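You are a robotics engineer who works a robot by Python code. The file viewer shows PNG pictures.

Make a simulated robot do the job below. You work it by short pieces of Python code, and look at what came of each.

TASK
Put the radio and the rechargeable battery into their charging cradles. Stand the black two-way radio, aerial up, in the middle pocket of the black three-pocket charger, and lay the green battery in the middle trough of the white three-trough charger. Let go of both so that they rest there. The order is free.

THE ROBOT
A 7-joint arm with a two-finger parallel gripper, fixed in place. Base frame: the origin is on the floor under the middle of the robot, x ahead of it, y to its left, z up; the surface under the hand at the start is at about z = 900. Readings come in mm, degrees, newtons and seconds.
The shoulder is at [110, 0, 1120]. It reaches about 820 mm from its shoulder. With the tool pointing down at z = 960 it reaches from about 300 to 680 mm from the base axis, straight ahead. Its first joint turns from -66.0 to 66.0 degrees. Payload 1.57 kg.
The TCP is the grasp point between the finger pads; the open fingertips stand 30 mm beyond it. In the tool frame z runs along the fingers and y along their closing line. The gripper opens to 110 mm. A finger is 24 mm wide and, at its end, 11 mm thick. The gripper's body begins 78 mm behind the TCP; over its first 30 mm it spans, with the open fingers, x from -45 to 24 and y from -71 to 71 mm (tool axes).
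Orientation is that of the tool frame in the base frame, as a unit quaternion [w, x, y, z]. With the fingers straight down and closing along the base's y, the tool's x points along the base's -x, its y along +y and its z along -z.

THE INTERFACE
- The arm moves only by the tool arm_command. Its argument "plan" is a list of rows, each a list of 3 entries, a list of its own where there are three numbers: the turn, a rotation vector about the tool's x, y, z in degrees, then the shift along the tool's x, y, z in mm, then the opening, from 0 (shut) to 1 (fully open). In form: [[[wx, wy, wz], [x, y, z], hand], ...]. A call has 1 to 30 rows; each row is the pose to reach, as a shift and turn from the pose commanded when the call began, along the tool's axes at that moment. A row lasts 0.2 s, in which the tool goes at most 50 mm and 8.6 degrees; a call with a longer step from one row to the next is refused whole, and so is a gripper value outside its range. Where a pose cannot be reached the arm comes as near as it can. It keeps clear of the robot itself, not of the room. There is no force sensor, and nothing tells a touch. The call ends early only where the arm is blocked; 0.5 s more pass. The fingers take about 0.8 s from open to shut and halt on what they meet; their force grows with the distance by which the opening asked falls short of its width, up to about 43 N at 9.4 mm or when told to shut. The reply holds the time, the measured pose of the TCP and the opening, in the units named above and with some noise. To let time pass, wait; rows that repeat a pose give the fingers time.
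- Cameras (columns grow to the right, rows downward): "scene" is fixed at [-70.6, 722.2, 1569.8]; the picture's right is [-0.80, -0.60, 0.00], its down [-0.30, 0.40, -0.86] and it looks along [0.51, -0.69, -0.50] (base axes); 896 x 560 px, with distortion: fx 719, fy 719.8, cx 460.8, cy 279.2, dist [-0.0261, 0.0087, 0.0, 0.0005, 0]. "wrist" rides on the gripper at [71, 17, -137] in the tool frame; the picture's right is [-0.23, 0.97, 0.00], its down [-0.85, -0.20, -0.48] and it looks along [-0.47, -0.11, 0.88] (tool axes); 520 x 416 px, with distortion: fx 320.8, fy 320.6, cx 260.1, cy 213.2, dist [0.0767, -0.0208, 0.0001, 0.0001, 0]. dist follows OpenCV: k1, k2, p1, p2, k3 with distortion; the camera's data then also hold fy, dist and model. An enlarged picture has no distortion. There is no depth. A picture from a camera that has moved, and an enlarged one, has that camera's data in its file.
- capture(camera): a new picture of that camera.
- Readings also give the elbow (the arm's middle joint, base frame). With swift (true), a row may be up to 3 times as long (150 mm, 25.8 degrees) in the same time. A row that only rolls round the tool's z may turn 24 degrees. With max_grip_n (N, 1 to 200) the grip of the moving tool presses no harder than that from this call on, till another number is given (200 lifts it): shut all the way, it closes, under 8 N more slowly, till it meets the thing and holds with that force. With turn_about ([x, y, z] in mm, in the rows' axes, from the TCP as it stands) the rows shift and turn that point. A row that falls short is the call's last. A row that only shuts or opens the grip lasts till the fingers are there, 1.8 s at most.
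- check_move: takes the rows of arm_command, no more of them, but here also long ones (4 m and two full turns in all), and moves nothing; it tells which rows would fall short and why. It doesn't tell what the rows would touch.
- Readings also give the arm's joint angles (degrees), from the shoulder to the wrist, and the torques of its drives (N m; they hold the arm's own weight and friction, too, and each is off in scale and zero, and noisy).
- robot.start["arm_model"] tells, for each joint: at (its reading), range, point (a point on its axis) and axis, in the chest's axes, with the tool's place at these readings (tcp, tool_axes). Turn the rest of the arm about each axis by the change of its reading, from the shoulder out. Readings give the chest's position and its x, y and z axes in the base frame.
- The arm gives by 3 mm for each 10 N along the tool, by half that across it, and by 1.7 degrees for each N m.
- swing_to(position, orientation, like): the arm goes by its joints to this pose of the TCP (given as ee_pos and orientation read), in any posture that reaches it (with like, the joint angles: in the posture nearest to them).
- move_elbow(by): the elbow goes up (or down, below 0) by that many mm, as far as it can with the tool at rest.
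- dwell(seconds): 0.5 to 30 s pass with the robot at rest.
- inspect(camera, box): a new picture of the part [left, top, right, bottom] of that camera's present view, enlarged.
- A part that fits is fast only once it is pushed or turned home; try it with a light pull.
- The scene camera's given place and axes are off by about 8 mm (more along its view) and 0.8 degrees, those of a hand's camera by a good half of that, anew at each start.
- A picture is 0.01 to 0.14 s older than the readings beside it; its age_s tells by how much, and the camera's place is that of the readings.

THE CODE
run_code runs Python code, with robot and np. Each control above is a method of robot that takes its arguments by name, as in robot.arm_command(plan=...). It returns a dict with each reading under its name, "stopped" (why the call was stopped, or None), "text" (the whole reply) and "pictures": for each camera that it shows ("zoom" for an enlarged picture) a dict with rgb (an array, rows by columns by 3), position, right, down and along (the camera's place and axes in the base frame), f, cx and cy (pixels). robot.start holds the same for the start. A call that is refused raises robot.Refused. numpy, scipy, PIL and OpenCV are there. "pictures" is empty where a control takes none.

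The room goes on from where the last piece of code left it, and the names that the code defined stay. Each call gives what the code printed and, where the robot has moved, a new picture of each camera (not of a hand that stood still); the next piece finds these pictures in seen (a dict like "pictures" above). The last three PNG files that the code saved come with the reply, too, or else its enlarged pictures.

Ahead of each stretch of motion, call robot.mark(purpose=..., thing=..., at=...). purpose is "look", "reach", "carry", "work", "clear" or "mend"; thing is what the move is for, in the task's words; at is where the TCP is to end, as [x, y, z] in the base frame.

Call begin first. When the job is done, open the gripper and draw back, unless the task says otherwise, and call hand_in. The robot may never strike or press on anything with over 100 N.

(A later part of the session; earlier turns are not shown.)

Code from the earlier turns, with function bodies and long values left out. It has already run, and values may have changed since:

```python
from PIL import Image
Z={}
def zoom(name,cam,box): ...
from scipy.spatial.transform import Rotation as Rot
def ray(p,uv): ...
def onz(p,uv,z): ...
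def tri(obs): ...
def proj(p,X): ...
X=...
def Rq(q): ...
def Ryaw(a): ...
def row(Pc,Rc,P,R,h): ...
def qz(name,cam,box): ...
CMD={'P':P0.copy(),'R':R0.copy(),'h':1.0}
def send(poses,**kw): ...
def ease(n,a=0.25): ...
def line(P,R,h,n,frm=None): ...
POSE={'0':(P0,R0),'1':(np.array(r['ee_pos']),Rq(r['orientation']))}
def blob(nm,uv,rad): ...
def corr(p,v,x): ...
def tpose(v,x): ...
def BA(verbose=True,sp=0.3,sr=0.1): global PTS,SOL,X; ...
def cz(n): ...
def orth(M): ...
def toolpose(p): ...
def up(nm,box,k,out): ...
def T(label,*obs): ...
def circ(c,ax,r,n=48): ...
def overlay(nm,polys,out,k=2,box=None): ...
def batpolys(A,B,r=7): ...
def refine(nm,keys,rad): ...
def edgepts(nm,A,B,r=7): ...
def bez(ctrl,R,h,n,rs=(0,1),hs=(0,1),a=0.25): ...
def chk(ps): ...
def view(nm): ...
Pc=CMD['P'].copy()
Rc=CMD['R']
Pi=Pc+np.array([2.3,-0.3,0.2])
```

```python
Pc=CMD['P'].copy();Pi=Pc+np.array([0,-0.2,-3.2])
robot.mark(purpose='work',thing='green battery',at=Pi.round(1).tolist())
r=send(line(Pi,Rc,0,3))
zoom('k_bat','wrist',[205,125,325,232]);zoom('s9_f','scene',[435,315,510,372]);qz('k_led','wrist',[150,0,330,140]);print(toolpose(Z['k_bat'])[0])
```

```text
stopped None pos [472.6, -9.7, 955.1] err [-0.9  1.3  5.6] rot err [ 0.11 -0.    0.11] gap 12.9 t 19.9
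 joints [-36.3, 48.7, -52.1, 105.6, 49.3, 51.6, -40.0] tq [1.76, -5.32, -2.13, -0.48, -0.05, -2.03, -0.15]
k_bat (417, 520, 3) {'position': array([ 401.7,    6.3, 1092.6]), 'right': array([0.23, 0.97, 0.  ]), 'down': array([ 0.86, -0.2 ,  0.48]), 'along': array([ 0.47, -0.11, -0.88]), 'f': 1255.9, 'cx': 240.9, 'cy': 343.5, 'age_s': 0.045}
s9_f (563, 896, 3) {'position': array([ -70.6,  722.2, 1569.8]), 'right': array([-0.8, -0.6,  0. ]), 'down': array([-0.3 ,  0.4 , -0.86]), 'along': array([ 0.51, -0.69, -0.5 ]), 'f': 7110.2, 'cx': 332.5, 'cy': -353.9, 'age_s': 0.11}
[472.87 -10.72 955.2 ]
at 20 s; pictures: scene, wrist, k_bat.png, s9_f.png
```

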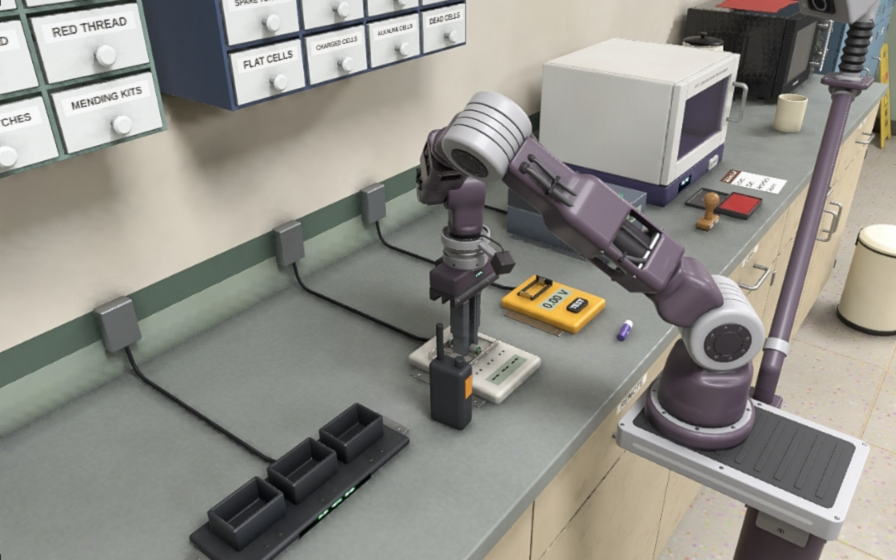

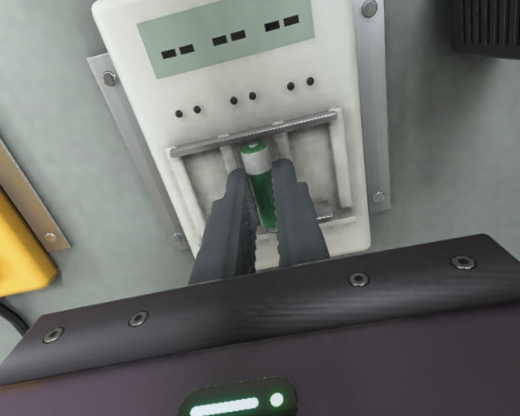

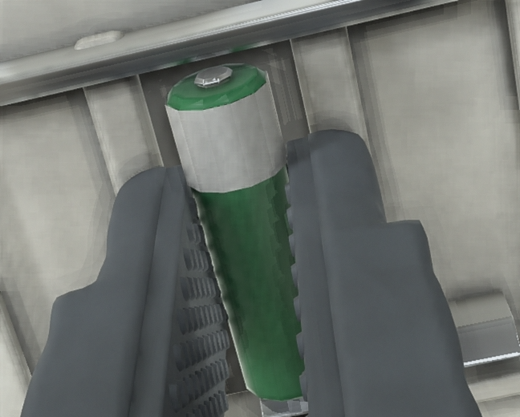

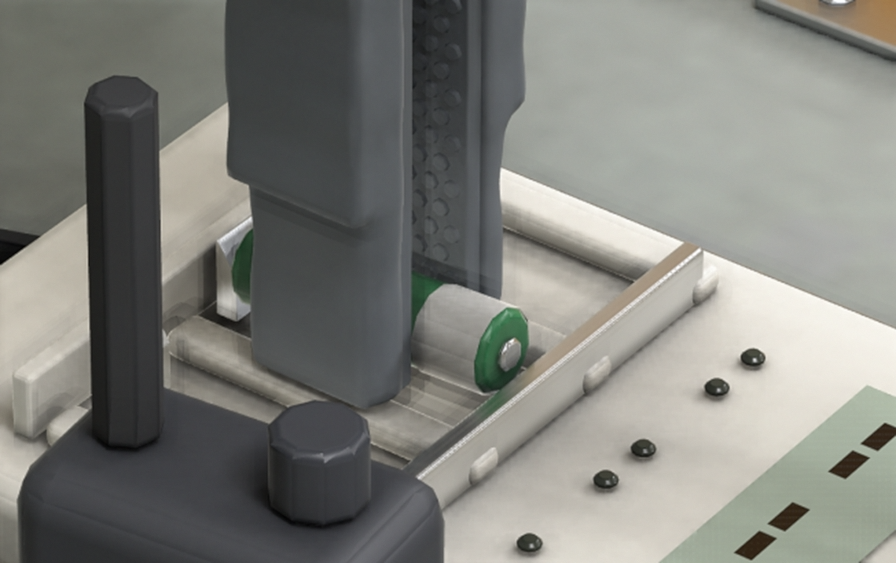

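```python
for y in(-28.0,-27.0):
    o,d=ray(cz('s_tr'),(400,240));print('ridge far top edge',o+d*(y-o[1])/d[1])
def tilt(th): return Rot.from_euler('y',-th,degrees=True).as_matrix()@Ryaw(0)
corner=np.array([12,0,30.])
ps=[]
for th,x,z in[(0.5,473.5,953.6),(2.5,473.5,954.3),(5.5,473.3,954.4),(8.5,473.0,954.4),(11.5,472.7,954.4),(13,472.6,954.4)]:
    piv=np.array([x-12,-10.6,z-30]);R=tilt(th);ps.append((piv-R@corner,R,0))
if chk(ps):
    robot.mark(purpose='work',thing='green battery',at=ps[-1][0].round(1).tolist())
    r=send(ps)
    zoom('l_bat','wrist',[205,115,325,232]);zoom('s10_f','scene',[435,315,510,372]);qz('l_led','wrist',[150,0,330,140]);print(toolpose(Z['l_bat'])[0])
```

```text
ridge far top edge [475.93 -28.   923.85]
ridge far top edge [475.2  -27.   924.71]
max step [4.23 3.  ]
every row is in reach
stopped None pos [465.6, -10.6, 956.8] err [0.06 0.   0.47] rot err [ 0.  -0.1  0. ] gap 12.9 t 21.6
 joints [-36.4, 39.9, -48.2, 119.4, 62.5, 32.8, -55.3] tq [-1.06, -8.97, -2.05, -0.75, -0.23, 0.41, -0.03]
l_bat (417, 520, 3) {'position': array([ 366.5,    6.9, 1073.8]), 'right': array([0.22, 0.97, 0.05]), 'down': array([ 0.72, -0.2 ,  0.66]), 'along': array([ 0.65, -0.11, -0.75]), 'f': 1150.1, 'cx': 242.5, 'cy': 349.8, 'age_s': 0.051}
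s10_f (563, 896, 3) {'position': array([ -70.6,  722.2, 1569.8]), 'right': array([-0.8, -0.6,  0. ]), 'down': array([-0.3 ,  0.4 , -0.86]), 'along': array([ 0.51, -0.69, -0.5 ]), 'f': 7110.2, 'cx': 332.5, 'cy': -353.9, 'age_s': 0.083}
[466.98 -10.46 956.17]
at 22 s; pictures: scene, wrist, l_bat.png, s10_f.png
```

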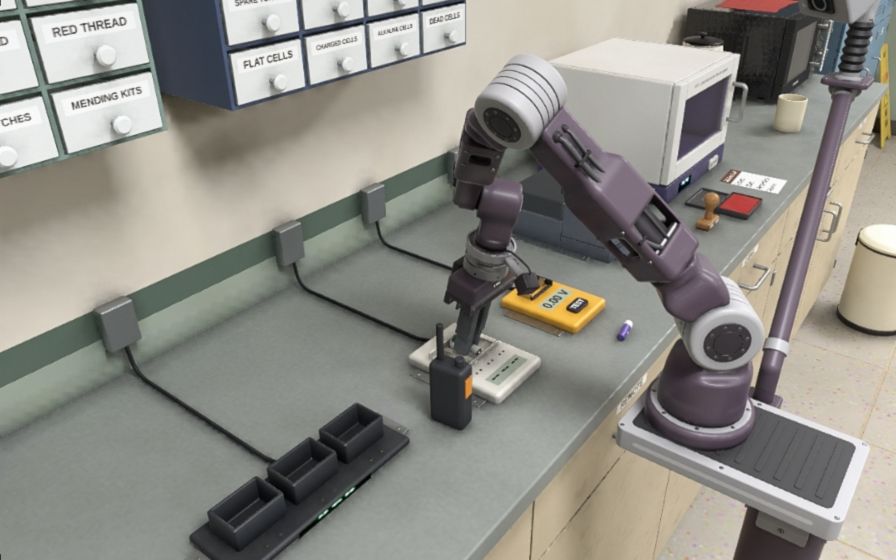

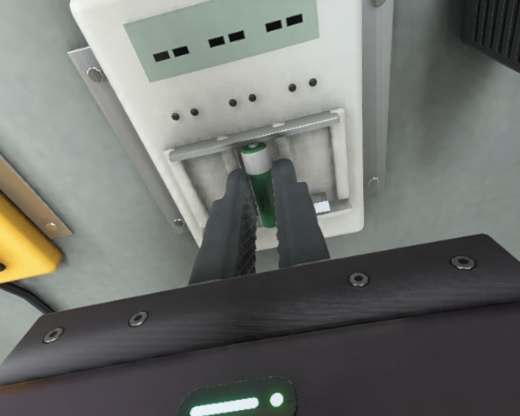

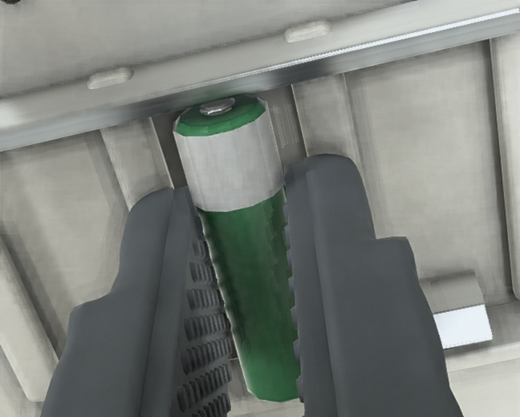

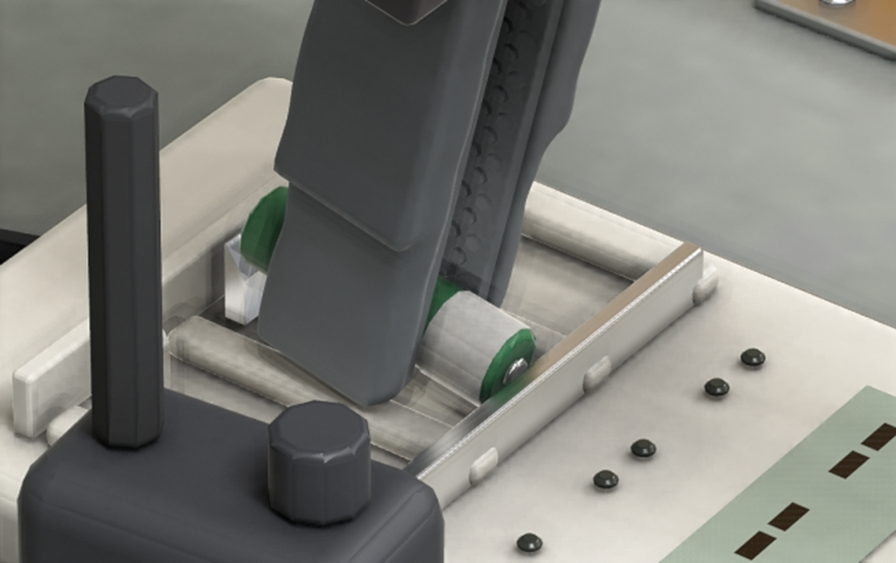

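```python
POSE['l']=toolpose(Z['l_bat']);X['l']=np.zeros(6)
nub=T('nub',('l_bat',(217,104)),('s10_f',(516,373)))
robot.mark(purpose='work',thing='green battery',at=[476,-10.6,979])
r=send([(CMD['P'],CMD['R'],0.17)])
qz('s11_f','scene',[435,315,510,372]);Image.fromarray(Z['s11_f']['rgb']).save('o1.png')
Pu=np.array([475.5,-10.6,979.0])
ps=bez([CMD['P']+[1,0,14],Pu],Ryaw(0),0.17,5,rs=(0.15,1))
if chk(ps):
    r=send(ps)
    zoom('m_bat','wrist',[195,105,335,235]);zoom('s12_f','scene',[435,315,510,372]);qz('m_led','wrist',[150,0,330,140]);print(toolpose(Z['m_bat'])[0])
```

```text
nub [446.93 -10.32 928.45] [0.22 0.22]
stopped None pos [465.3, -10.4, 957.0] err [-0.24  0.2   0.67] rot err [-0.11 -0.1  -0.01] gap 19.0 t 22.4
 joints [-36.5, 39.9, -48.2, 119.5, 62.6, 32.7, -55.4] tq [0.18, -9.0, -2.65, -1.38, -0.13, -0.24, -0.09]
max step [6.06 3.66]
every row is in reach
stopped None pos [475.0, -10.0, 979.0] err [-0.5  0.6  0. ] rot err [-0.23  0.11 -0.  ] gap 19.0 t 23.9
 joints [-38.1, 46.7, -54.9, 104.0, 46.3, 55.1, -37.1] tq [0.14, -9.64, -3.24, -1.43, -0.44, 0.06, -0.01]
m_bat (417, 520, 3) {'position': array([ 403.6,    7.8, 1116.6]), 'right': array([ 0.23,  0.97, -0.  ]), 'down': array([ 0.86, -0.2 ,  0.48]), 'along': array([ 0.46, -0.11, -0.88]), 'f': 1036.3, 'cx': 244.2, 'cy': 346.8, 'age_s': 0.042}
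s12_f (563, 896, 3) {'position': array([ -70.6,  722.2, 1569.8]), 'right': array([-0.8, -0.6,  0. ]), 'down': array([-0.3 ,  0.4 , -0.86]), 'along': array([ 0.51, -0.69, -0.5 ]), 'f': 7110.2, 'cx': 332.5, 'cy': -353.9, 'age_s': 0.074}
[474.32  -9.89 979.05]
at 24 s; pictures: scene, wrist, o1.png, m_bat.png, s12_f.png
```

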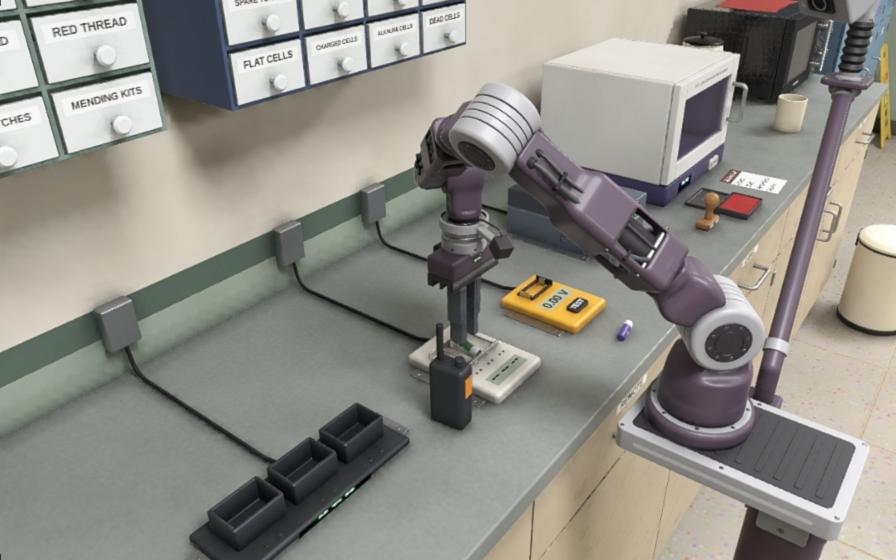

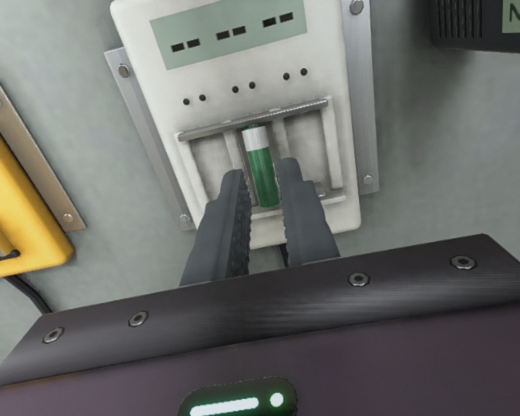

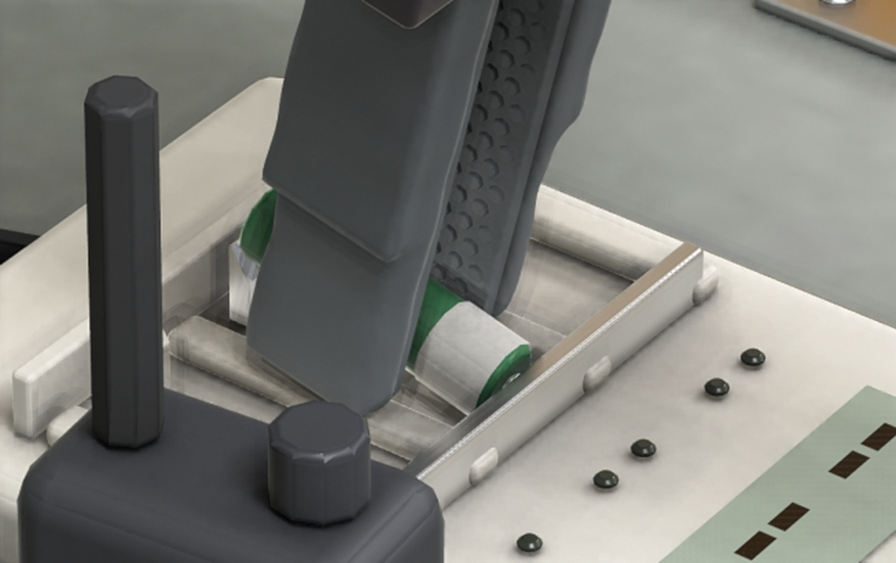

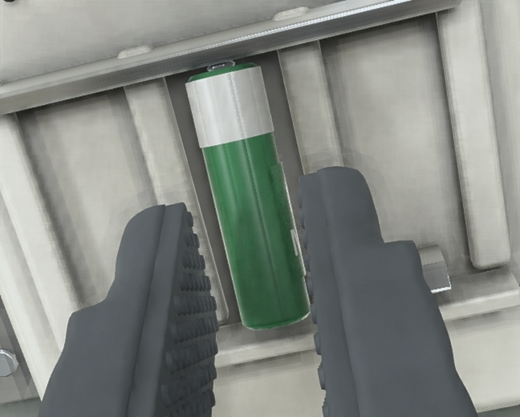

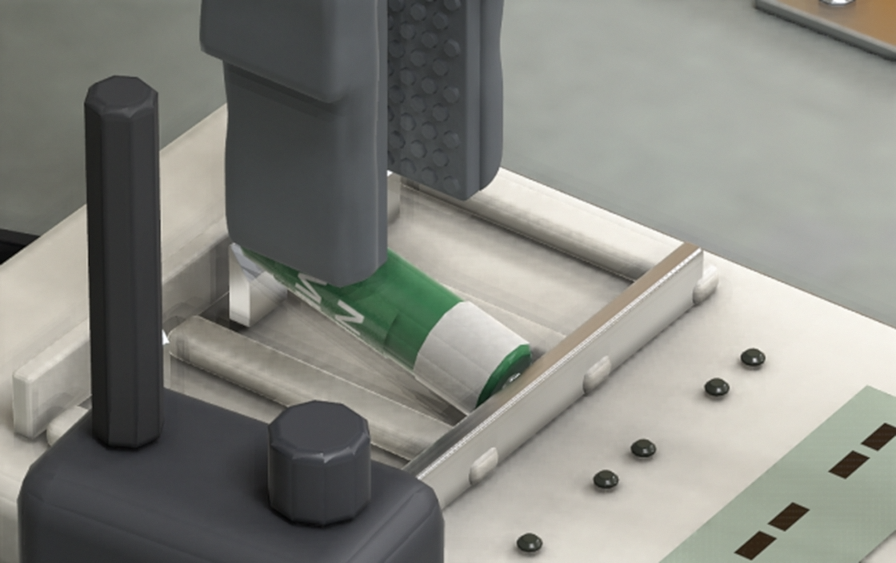

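```python
Pp=np.array([476.0,-10.6,959.5])
robot.mark(purpose='work',thing='green battery',at=Pp.tolist())
ps=[(CMD['P'].copy(),CMD['R'],0.0)]+line(Pp,Ryaw(0),0,7,frm=(CMD['P'],CMD['R'],0))
r=send(ps)
zoom('n_bat','wrist',[195,105,335,235]);zoom('s13_f','scene',[435,315,530,390]);print(toolpose(Z['n_bat'])[0])
```

```text
stopped None pos [476.4, -8.6, 963.7] err [0.4 2.  4.2] rot err [ 0.11 -0.11  0.11] gap 0.0 t 26.6
 joints [-36.6, 48.1, -52.8, 104.5, 48.1, 52.9, -38.5] tq [0.05, -7.26, -2.02, -0.66, -0.05, -0.3, -0.08]
n_bat (417, 520, 3) {'position': array([ 406.3,    8.2, 1100.8]), 'right': array([0.23, 0.97, 0.  ]), 'down': array([ 0.85, -0.2 ,  0.48]), 'along': array([ 0.47, -0.11, -0.88]), 'f': 1036.3, 'cx': 244.2, 'cy': 346.8, 'age_s': 0.034}
s13_f (563, 896, 3) {'position': array([ -70.6,  722.2, 1569.8]), 'right': array([-0.8, -0.6,  0. ]), 'down': array([-0.3 ,  0.4 , -0.86]), 'along': array([ 0.51, -0.69, -0.5 ]), 'f': 5401.8, 'cx': 285.0, 'cy': -268.8, 'age_s': 0.1}
[477.57  -8.97 963.47]
at 27 s; pictures: scene, wrist, n_bat.png, s13_f.png
```

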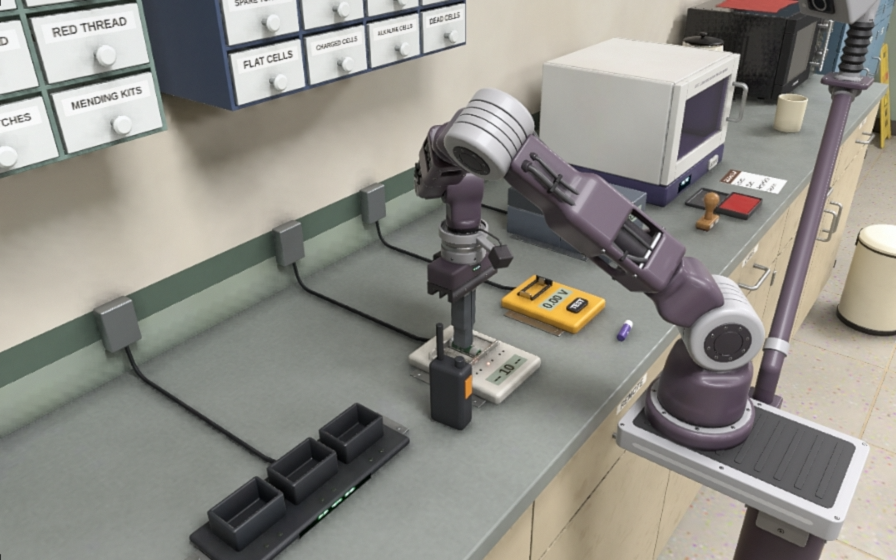

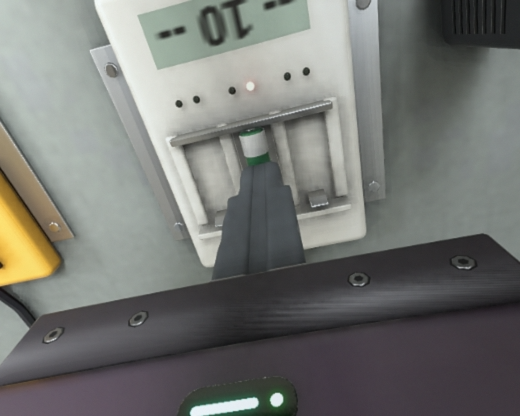

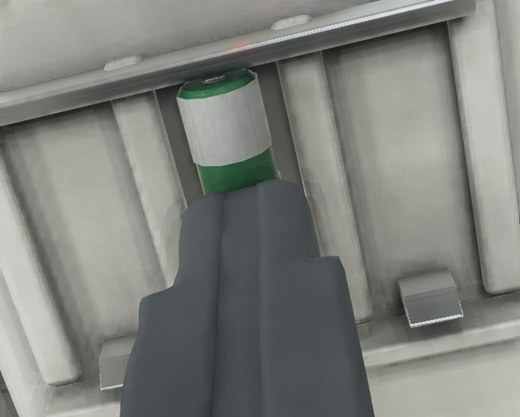

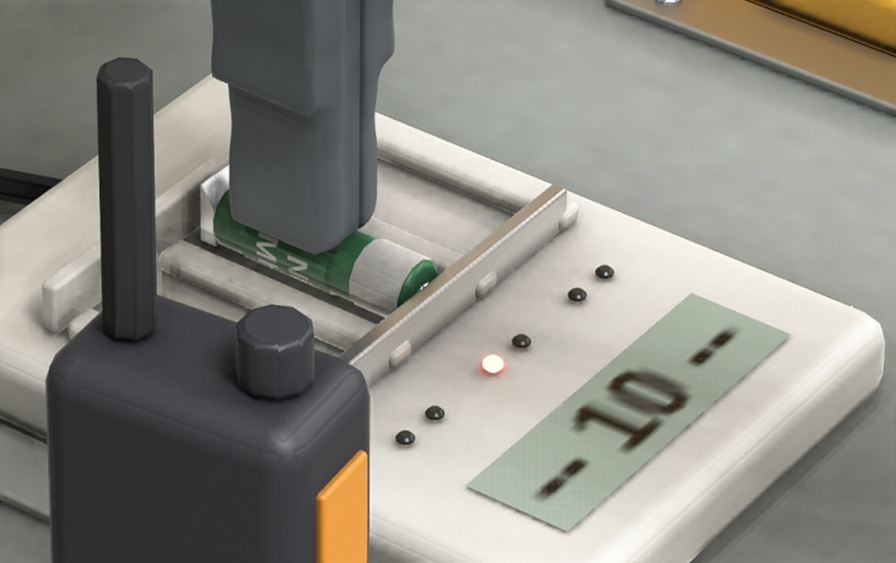

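```python
def rbox(c,yaw,L,W,z0,z1,rad=4):
    R=Rot.from_euler('z',yaw,degrees=True).as_matrix();out=[]
    def ring(z,ins):
        pts=[]
        for k,(sx,sy) in enumerate([(1,1),(-1,1),(-1,-1),(1,-1)]):
            for a in np.linspace(0,np.pi/2,6)+k*np.pi/2:
                pts.append([sx*(L/2-rad)+(rad-ins)*np.cos(a),sy*(W/2-rad)+(rad-ins)*np.sin(a),z])
        pts.append(pts[0]);return np.array(pts)@R.T+[c[0],c[1],0]
    return [ring(z0+rad,0),ring(z1-rad,0),ring(z1,rad),ring(z0,rad)]
print(PTS['ant'],PTS['knob'])
T('ant base',('s_radio',(231,209)),('w_radio',(272,290)))
T('ptt top -y',('s_radio',(368,281)),('w_radio',(190,137)))
T('ptt top +y',('s_radio',(343,305)),('w_radio',(245,119)))
T('ptt bot +y',('s_radio',(343,384)),('w_radio',(243,84)))
polys=rbox([407,111.6],6,54,32,899,999,5)
overlay('s_radio',polys,'o1.png',2,(150,150,420,550));overlay('w_radio',polys,'o2.png',2,(140,20,360,417))
zoom('s_pk','scene',[255,430,350,510])
```

```text
[ 422.49  113.35 1054.5 ] [ 392.87  110.19 1011.69]
ant base [ 422.11  114.12 1000.88] [0.46 0.46]
ptt top -y [380.67 101.03 984.49] [0.59 0.59]
ptt top +y [378.98 116.18 985.5 ] [0.61 0.61]
ptt bot +y [378.39 116.57 955.55] [0.29 0.29]
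s_pk (563, 896, 3) {'position': array([ -70.6,  722.2, 1569.8]), 'right': array([-0.8, -0.6,  0. ]), 'down': array([-0.3 ,  0.4 , -0.86]), 'along': array([ 0.51, -0.69, -0.5 ]), 'f': 5016.8, 'cx': 1557.1, 'cy': -1053.2, 'age_s': 0.1}
at 27 s; pictures: o1.png, o2.png, s_pk.png
```

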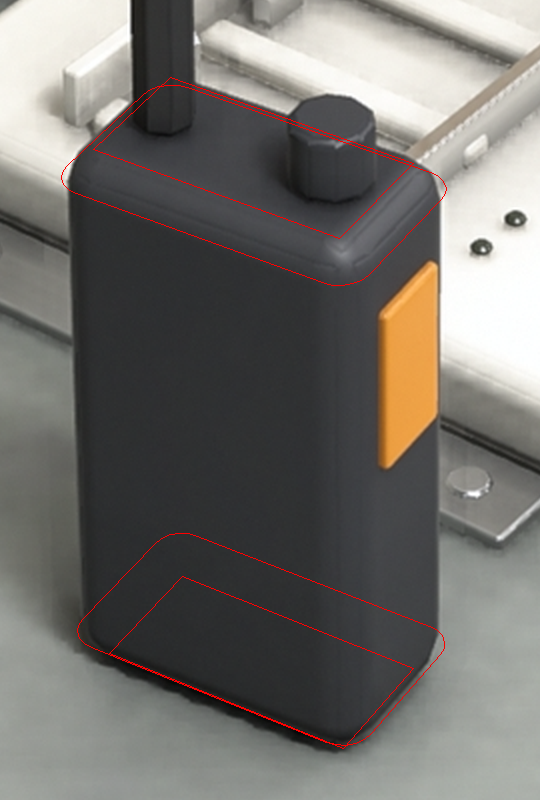

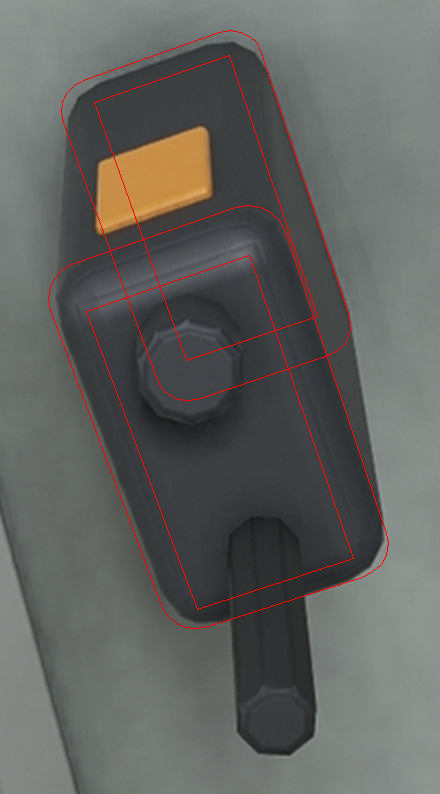

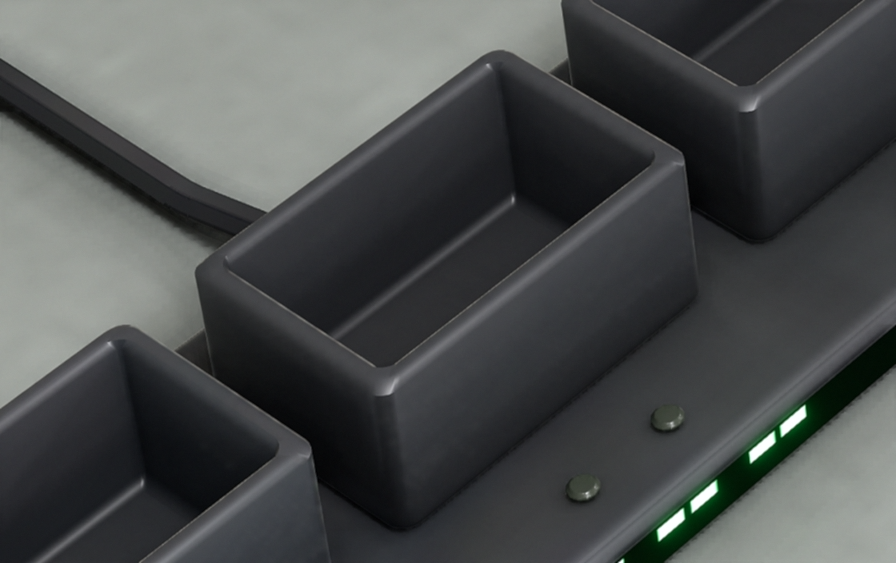

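```python
for k in range(6):print(PTS['bl%d'%k])
zb=911.3
for uv in[(697,298),(402,530)]:print('base',onz(cz('s_pk'),uv,zb))
for z in(940,945,948):
    q=np.array([onz(cz('s_pk'),uv,z) for uv in[(497,63),(657,157),(385,368),(225,262)]]);print(z,q.round(1).tolist(),q.mean(0),'outer',[onz(cz('s_pk'),uv,z).round(1).tolist() for uv in[(685,158),(385,395)]])
def pk(c,zt,L=60,W=38,t=4):
    f=lambda L,W,z:[[c[0]+sx*W/2,c[1]+sy*L/2,z] for sx,sy in[(1,1),(1,-1),(-1,-1),(-1,1),(1,1)]]
    return [f(L,W,zt),f(L+2*t,W+2*t,zt),f(L+2*t,W+2*t,zb)]
Image.fromarray(np.hstack([Z[n]['rgb'] for n in('w_pL','w_pR')])).resize((1560,625),Image.LANCZOS).save('o1.png')
```

```text
[435.27 224.55 912.76]
[434.82 244.62 912.77]
[435.46 309.06 912.77]
[435.56 329.03 912.77]
[435.31 394.14 912.77]
[435.5  413.91 912.77]
base [453.05 284.75 911.3 ]
base [454.35 353.1  911.3 ]
940 [[501.5, 283.9, 940.0], [460.5, 283.6, 940.0], [460.7, 346.7, 940.0], [501.9, 346.5, 940.0]] [481.13 315.17 940.  ] outer [[456.3, 280.9, 940.0], [456.0, 350.8, 940.0]]
945 [[496.9, 287.4, 945.0], [456.3, 287.1, 945.0], [456.4, 349.7, 945.0], [497.3, 349.4, 945.0]] [476.72 318.4  945.  ] outer [[452.1, 284.4, 945.0], [451.8, 353.8, 945.0]]
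948 [[494.2, 289.4, 948.0], [453.7, 289.2, 948.0], [453.9, 351.5, 948.0], [494.5, 351.2, 948.0]] [474.07 320.33 948.  ] outer [[449.6, 286.5, 948.0], [449.3, 355.5, 948.0]]
at 27 s; pictures: o1.png
```

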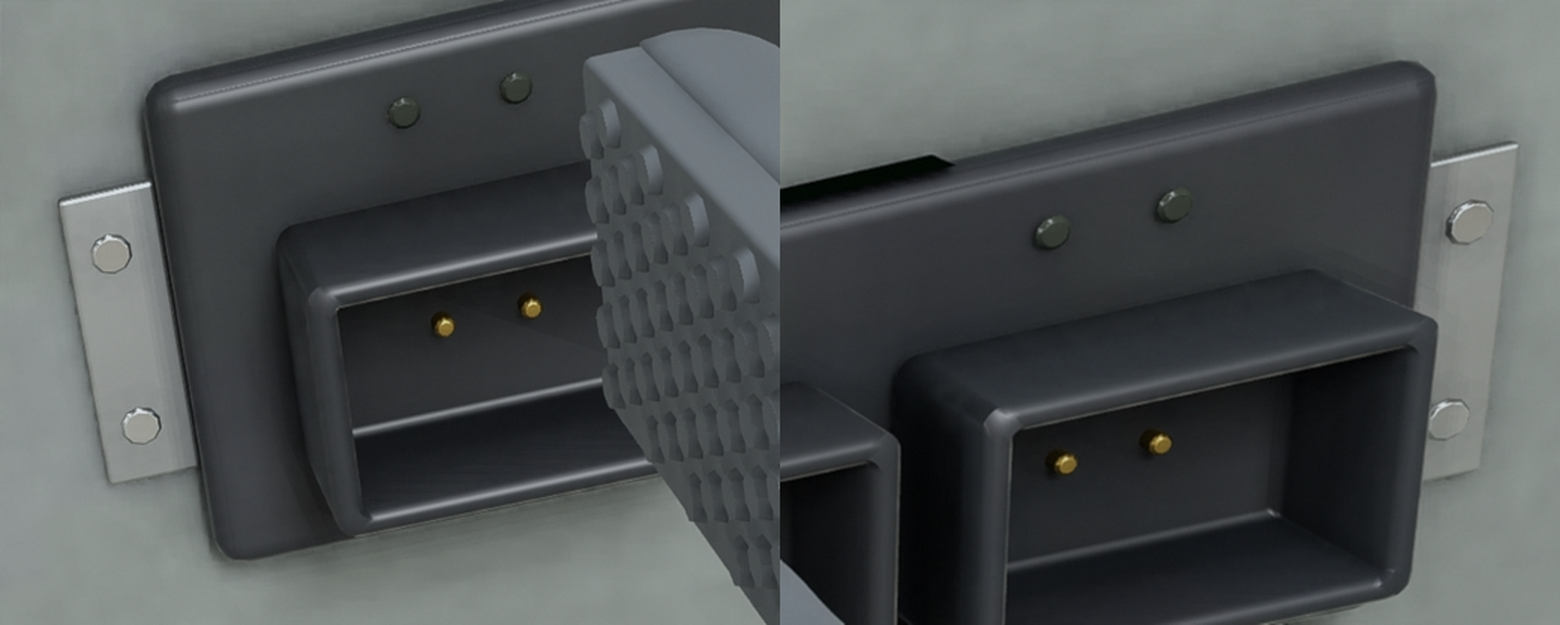

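```python
f=lambda u,v:((u-780)/1.5,v/1.5)
T('R -x-y',('s_blk',(379,338)),('w_pR',f(1012,433)))
T('R -x+y',('s_blk',(231,457)),('w_pR',f(1415,344)))
T('R +x+y',('s_blk',(158,402)),('w_pR',f(1388,577)))
T('L -x-y',('s_blk',(709,86)),('w_pL',(339/1.5,307/1.5)))
T('L +x-y',('s_blk',(637,49)),('w_pL',(361/1.5,517/1.5)))
o,d=ray(cz('s_pk'),(514,199));print('floor corner',o+d*(495.5-o[0])/d[0],o+d*(289-o[1])/d[1])
for z in(914,917,920):print(z,[onz(cz('w_pR'),f(*uv),z).round(1).tolist() for uv in[(1065,464),(1159,444),(1274,515)]],[onz(cz('w_pL'),(u/1.5,v/1.5),z).round(1).tolist() for u,v in[(445,327),(532,308)]])
overlay('s_pk',pk([476.6,318.7],945,61,39),'o1.png',1)
```

```text
R -x-y [455.75 372.09 947.37] [0.33 0.33]
R -x+y [455.68 435.59 946.29] [0.04 0.04]
R +x+y [496.09 435.32 945.73] [0.51 0.51]
L -x-y [455.25 203.88 946.26] [0.05 0.05]
L +x-y [496.76 202.82 944.3 ] [0.53 0.53]
floor corner [495.5  289.03 914.21] [495.54 289.   914.17]
914 [[477.9, 398.1, 914.0], [477.9, 414.0, 914.0], [496.2, 434.9, 914.0]] [[477.7, 227.2, 914.0], [477.7, 243.3, 914.0]]
917 [[476.5, 396.5, 917.0], [476.6, 412.4, 917.0], [494.7, 433.1, 917.0]] [[476.4, 226.7, 917.0], [476.3, 242.7, 917.0]]
920 [[475.2, 394.9, 920.0], [475.2, 410.7, 920.0], [493.3, 431.3, 920.0]] [[475.0, 226.1, 920.0], [475.0, 242.0, 920.0]]
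at 27 s; pictures: o1.png
```

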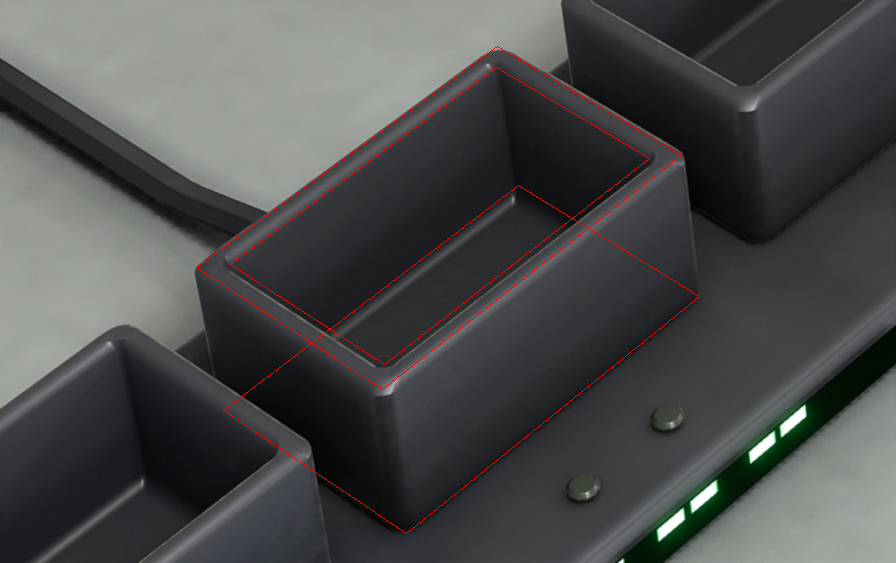

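```python
Pu=np.array([460.,22,1045])
ps=bez([CMD['P']+[0,0,45],Pu],Ryaw(3),0.55,6)
ps=[(P,R,0.0 if i<2 else 0.55) for i,(P,R,h) in enumerate(ps)]
if chk(ps):
    robot.mark(purpose='clear',thing='green battery',at=Pu.tolist())
    r=send(ps)
    zoom('o_rad','wrist',[320,0,470,120]);zoom('s14_f','scene',[435,315,530,390]);print(toolpose(Z['o_rad'])[0])
```

```text
max step [19.01  0.6 ]
every row is in reach
stopped None pos [459.0, 24.3, 1046.1] err [-1.   2.3  1.1] rot err [-0.1  -0.46 -0.25] gap 60.7 t 28.2
 joints [-49.8, 38.2, -62.3, 103.4, 38.2, 62.1, -29.2] tq [0.27, -8.55, -2.99, -1.61, -0.37, 0.01, -0.07]
o_rad (417, 520, 3) {'position': array([ 386.2,   37.2, 1182.7]), 'right': array([ 0.18,  0.98, -0.  ]), 'down': array([ 0.86, -0.16,  0.49]), 'along': array([ 0.48, -0.09, -0.87]), 'f': 1146.9, 'cx': -207.5, 'cy': 740.2, 'age_s': 0.04}
s14_f (563, 896, 3) {'position': array([ -70.6,  722.2, 1569.8]), 'right': array([-0.8, -0.6,  0. ]), 'down': array([-0.3 ,  0.4 , -0.86]), 'along': array([ 0.51, -0.69, -0.5 ]), 'f': 5401.8, 'cx': 285.0, 'cy': -268.8, 'age_s': 0.105}
[ 459.07   23.08 1045.86]
at 28 s; pictures: scene, wrist, o_rad.png, s14_f.png
```

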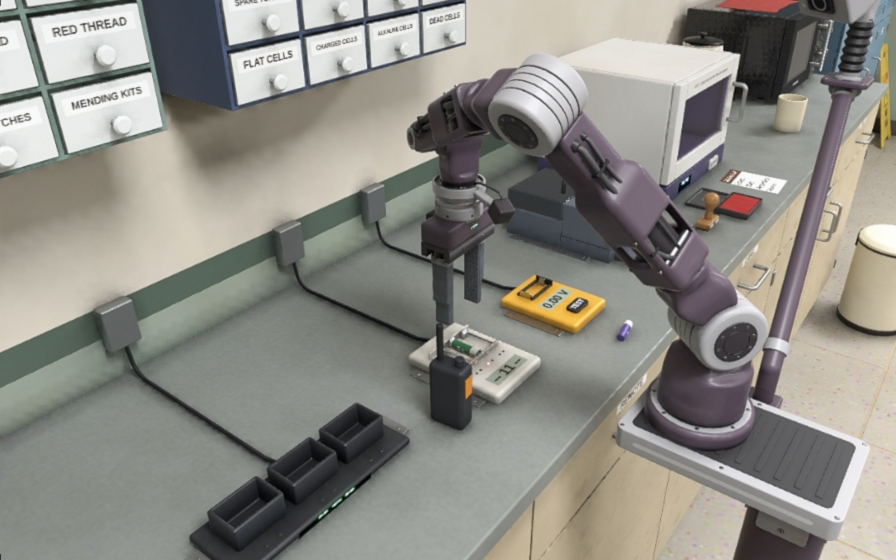

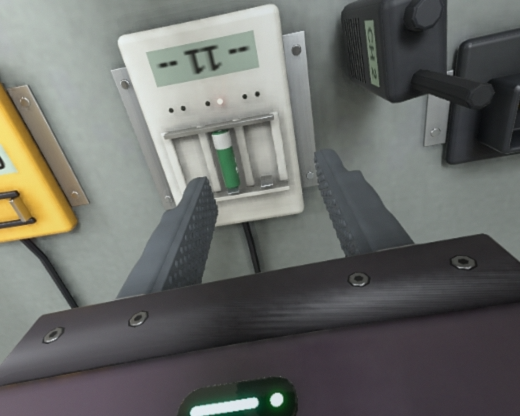

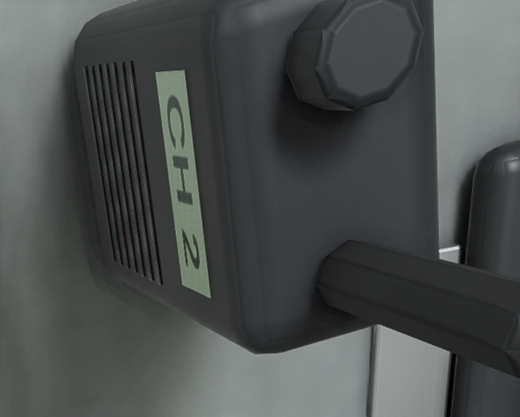

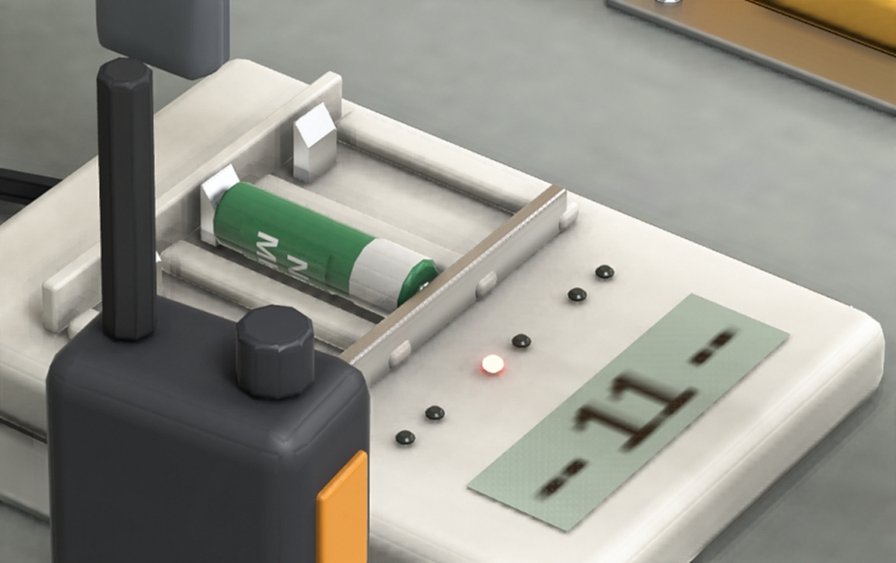

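```python
s=cz('s0')
for uv in[(20,432),(250,305),(440,205)]:print('wall foot',onz(s,uv,899))
xw=onz(s,(250,305),899)[0]
o,d=ray(s,(162,94));Q=o+d*(xw-o[0])/d[0];print('drawer back',Q,'front',onz(s,(232,109),Q[2]),onz(s,(466,45),Q[2]))
POSE['o']=toolpose(Z['o_rad']);X['o']=np.zeros(6)
polys=rbox([407.4,111.8],6,52,30,899,999.5,5);overlay('o_rad',polys,'o1.png',2)
Pr=np.array([407.0,111.2,988.]);Rr=Ryaw(6)
ps=bez([[468,100,1050],[462,128,1050],[420,113,1045],[405,111,1025],Pr],Rr,0.55,12)
def clear(ps):
    ant=np.array([[422.5,113.4,z] for z in np.linspace(1000,1054.5,12)])
    Rb=Rot.from_euler('z',6,degrees=True).as_matrix()
    body=np.array([[x,y,z] for x in np.linspace(-26,26,14) for y in np.linspace(-15,15,7) for z in(960,980,999.5)])@Rb.T+[407.4,111.8,0]
    def dbox(Q,lo,hi): return np.linalg.norm(np.maximum(0,np.maximum(lo-Q,Q-hi)),axis=1).min()
    for P,R,h in ps:
        g=h*55;bx=[([-12,g,-78],[12,g+22,30]),([-12,-g-22,-78],[12,-g,30]),([-45,-71,-110],[24,71,-78])]
        print(P.round(0),'aerial',round(min(dbox((ant-P)@R,np.array(a),np.array(b)) for a,b in bx)-5,1),'body',round(min(dbox((body-P)@R,np.array(a),np.array(b)) for a,b in bx),1))
clear(ps);chk(ps)
```

```text
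wall foot [870.73 487.4  899.  ]
wall foot [881.66  80.46 899.  ]
wall foot [ 880.75 -460.95  899.  ]
drawer back [ 881.66  163.78 1293.32] front [ 736.93  152.7  1293.32] [ 721.49 -347.68 1293.32]
[ 460.   26. 1045.] aerial 37.3 body 28.9
[ 461.   38. 1046.] aerial 28.6 body 22.4
[ 462.   55. 1047.] aerial 20.6 body 21.6
[ 462.   72. 1048.] aerial 19.8 body 22.6
[ 460.   89. 1048.] aerial 18.5 body 22.4
[ 452.  104. 1047.] aerial 20.3 body 18.8
[ 438.  113. 1042.] aerial 23.4 body 18.1
[ 424.  114. 1033.] aerial 25.0 body 15.3
[ 413.  112. 1020.] aerial 25.2 body 15.1
[ 408.  111. 1005.] aerial 23.0 body 14.8
[407. 111. 992.] aerial 10.9 body 14.7
[407. 111. 988.] aerial 6.5 body 14.7
max step [17.15  0.3 ]
every row is in reach
at 28 s; pictures: scene, wrist, o1.png
```

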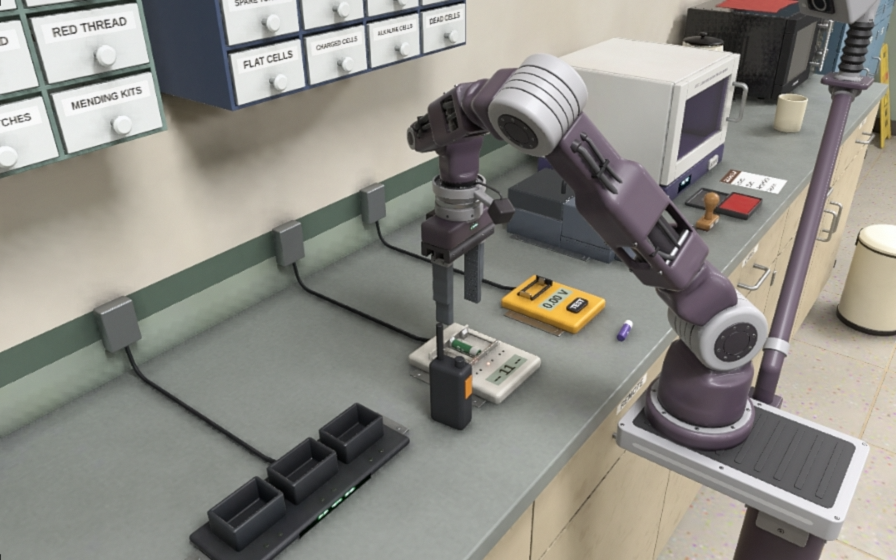

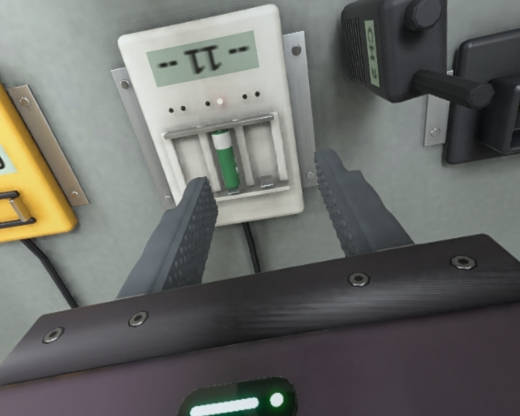

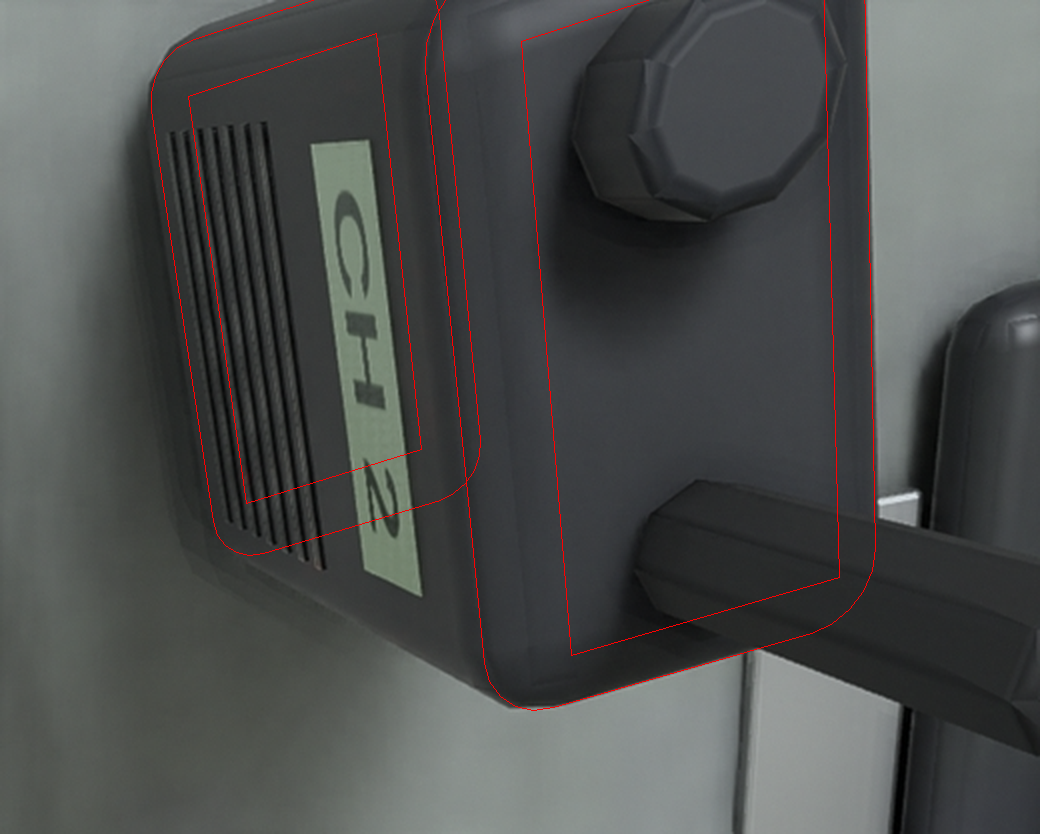

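```python
Pr=np.array([407.0,111.0,990.])
ps=bez([[468,100,1050],[462,128,1050],[420,113,1045],[405,111,1025],Pr],Rr,0.55,12)
robot.mark(purpose='reach',thing='black two-way radio',at=Pr.tolist())
r=send(ps)
zoom('p_rad','wrist',[150,60,390,260]);zoom('s15_f','scene',[390,290,530,440]);print(toolpose(Z['p_rad'])[0])
```

```text
stopped None pos [406.8, 113.0, 990.2] err [-0.2  2.   0.2] rot err [-0.23  0.1  -0.04] gap 60.7 t 31.0
 joints [-54.7, 30.3, -36.0, 118.3, 27.3, 39.9, -5.2] tq [-0.36, -8.23, -1.89, -1.64, -0.3, -0.14, -0.03]
p_rad (417, 520, 3) {'position': array([ 334. ,  122.2, 1128.2]), 'right': array([ 0.12,  0.99, -0.  ]), 'down': array([ 0.87, -0.11,  0.48]), 'along': array([ 0.47, -0.06, -0.88]), 'f': 677.2, 'cx': 239.6, 'cy': 318.4, 'age_s': 0.032}
s15_f (563, 896, 3) {'position': array([ -70.6,  722.2, 1569.8]), 'right': array([-0.8, -0.6,  0. ]), 'down': array([-0.3 ,  0.4 , -0.86]), 'along': array([ 0.51, -0.69, -0.5 ]), 'f': 2697.9, 'cx': 451.0, 'cy': -40.5, 'age_s': 0.064}
[406.43 112.01 990.78]
at 31 s; pictures: scene, wrist, p_rad.png, s15_f.png
```

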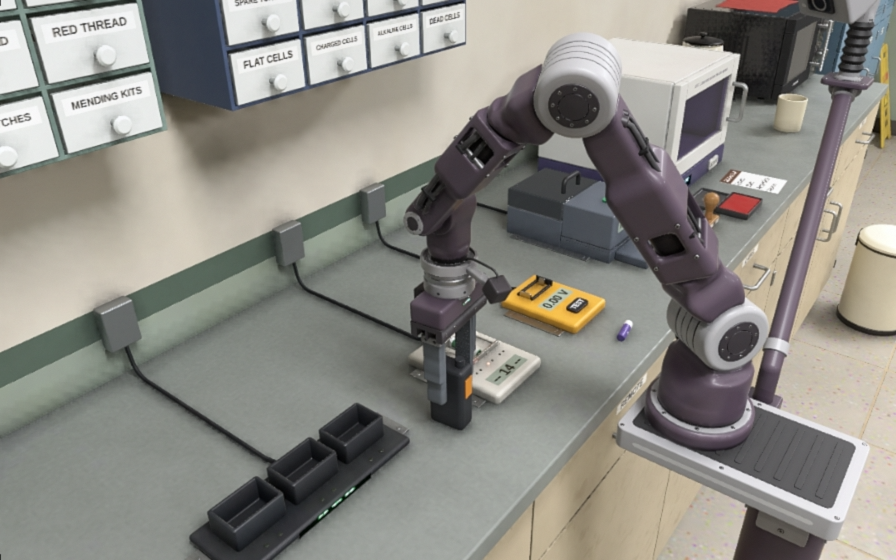

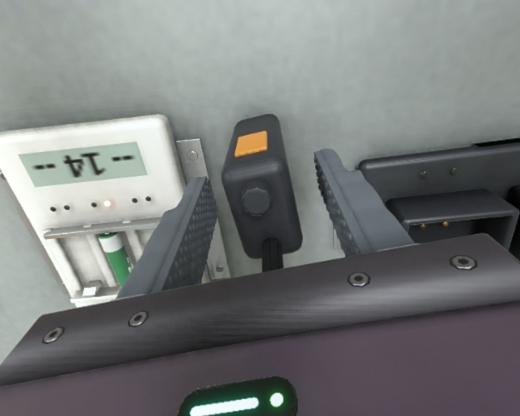

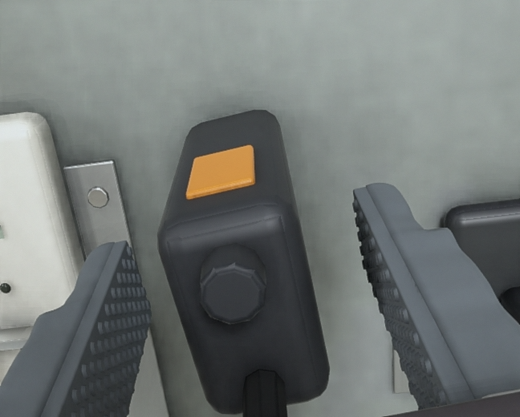

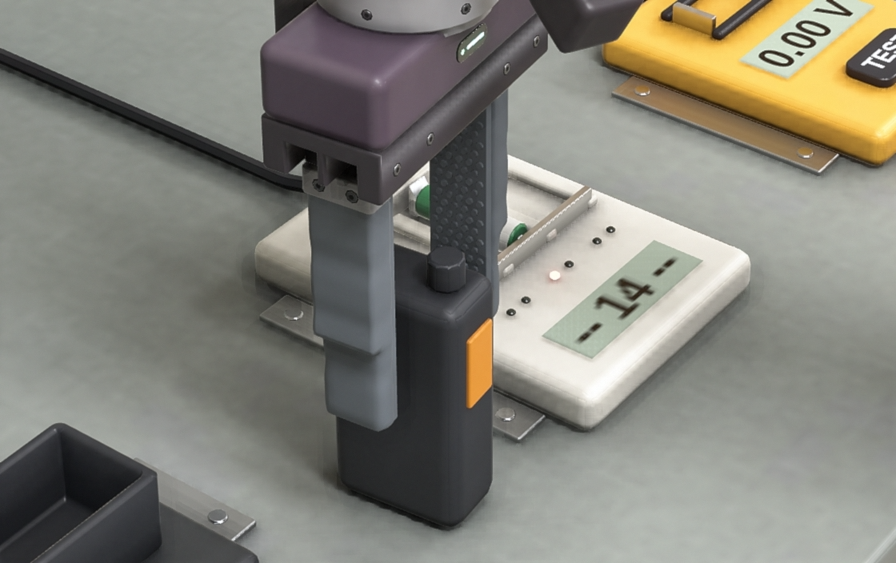

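```python
r=send([(CMD['P'],CMD['R'],0.0)],max_grip_n=30)
qz('q_rad','wrist',[150,60,390,260])
if 25<r['finger_gap']<34:
    Ph=np.array([475.6,319.0,1050.])
    ps=bez([CMD['P']+[0,0,95],[420,150,1085],[475,300,1085],Ph],Ryaw(-90),0,17,rs=(0.08,0.97),a=.2)
    print(np.array([p[0] for p in ps]).round(0).tolist())
    if chk(ps):
        robot.mark(purpose='carry',thing='black two-way radio',at=Ph.tolist())
        r=send(ps)
        Image.fromarray(Z['q_rad']['rgb']).save('o1.png')
        zoom('r_rad','wrist',[150,60,390,260]);zoom('s16_f','scene',[220,370,380,510]);print(toolpose(Z['r_rad'])[0])
```

```text
stopped None pos [406.8, 113.0, 990.2] err [-0.2  2.   0.2] rot err [-0.12  0.11  0.19] gap 31.5 t 33.2
 joints [-54.7, 30.3, -36.0, 118.3, 27.3, 39.9, -5.3] tq [-0.36, -8.36, -1.86, -1.44, -0.29, -0.04, -0.05]
[[407.0, 111.0, 994.0], [407.0, 112.0, 1007.0], [408.0, 114.0, 1024.0], [410.0, 120.0, 1042.0], [414.0, 131.0, 1057.0], [420.0, 147.0, 1067.0], [426.0, 164.0, 1073.0], [432.0, 182.0, 1076.0], [438.0, 200.0, 1078.0], [445.0, 219.0, 1078.0], [451.0, 237.0, 1077.0], [457.0, 255.0, 1075.0], [463.0, 273.0, 1072.0], [469.0, 291.0, 1067.0], [473.0, 307.0, 1061.0], [475.0, 316.0, 1054.0], [476.0, 319.0, 1050.0]]
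max step [19.31  7.41]
every row is in reach
stopped None pos [475.1, 318.9, 1049.3] err [-0.5 -0.1 -0.7] rot err [ 0.08  0.08 -0.  ] gap 31.5 t 37.1
 joints [-55.0, 44.6, -17.4, 66.2, 12.9, 71.1, 128.0] tq [-0.49, -13.52, -1.73, -2.89, -0.5, -0.16, -0.06]
r_rad (417, 520, 3) {'position': array([ 492. ,  392.2, 1187.9]), 'right': array([ 0.97, -0.22, -0.  ]), 'down': array([-0.2 , -0.85,  0.48]), 'along': array([-0.11, -0.47, -0.88]), 'f': 677.2, 'cx': 239.6, 'cy': 318.4, 'age_s': 0.037}
s16_f (563, 896, 3) {'position': array([ -70.6,  722.2, 1569.8]), 'right': array([-0.8, -0.6,  0. ]), 'down': array([-0.3 ,  0.4 , -0.86]), 'along': array([ 0.51, -0.69, -0.5 ]), 'f': 2871.8, 'cx': 1093.2, 'cy': -362.8, 'age_s': 0.102}
[ 474.68  320.82 1050.64]
at 37 s; pictures: scene, wrist, o1.png, r_rad.png, s16_f.png
```

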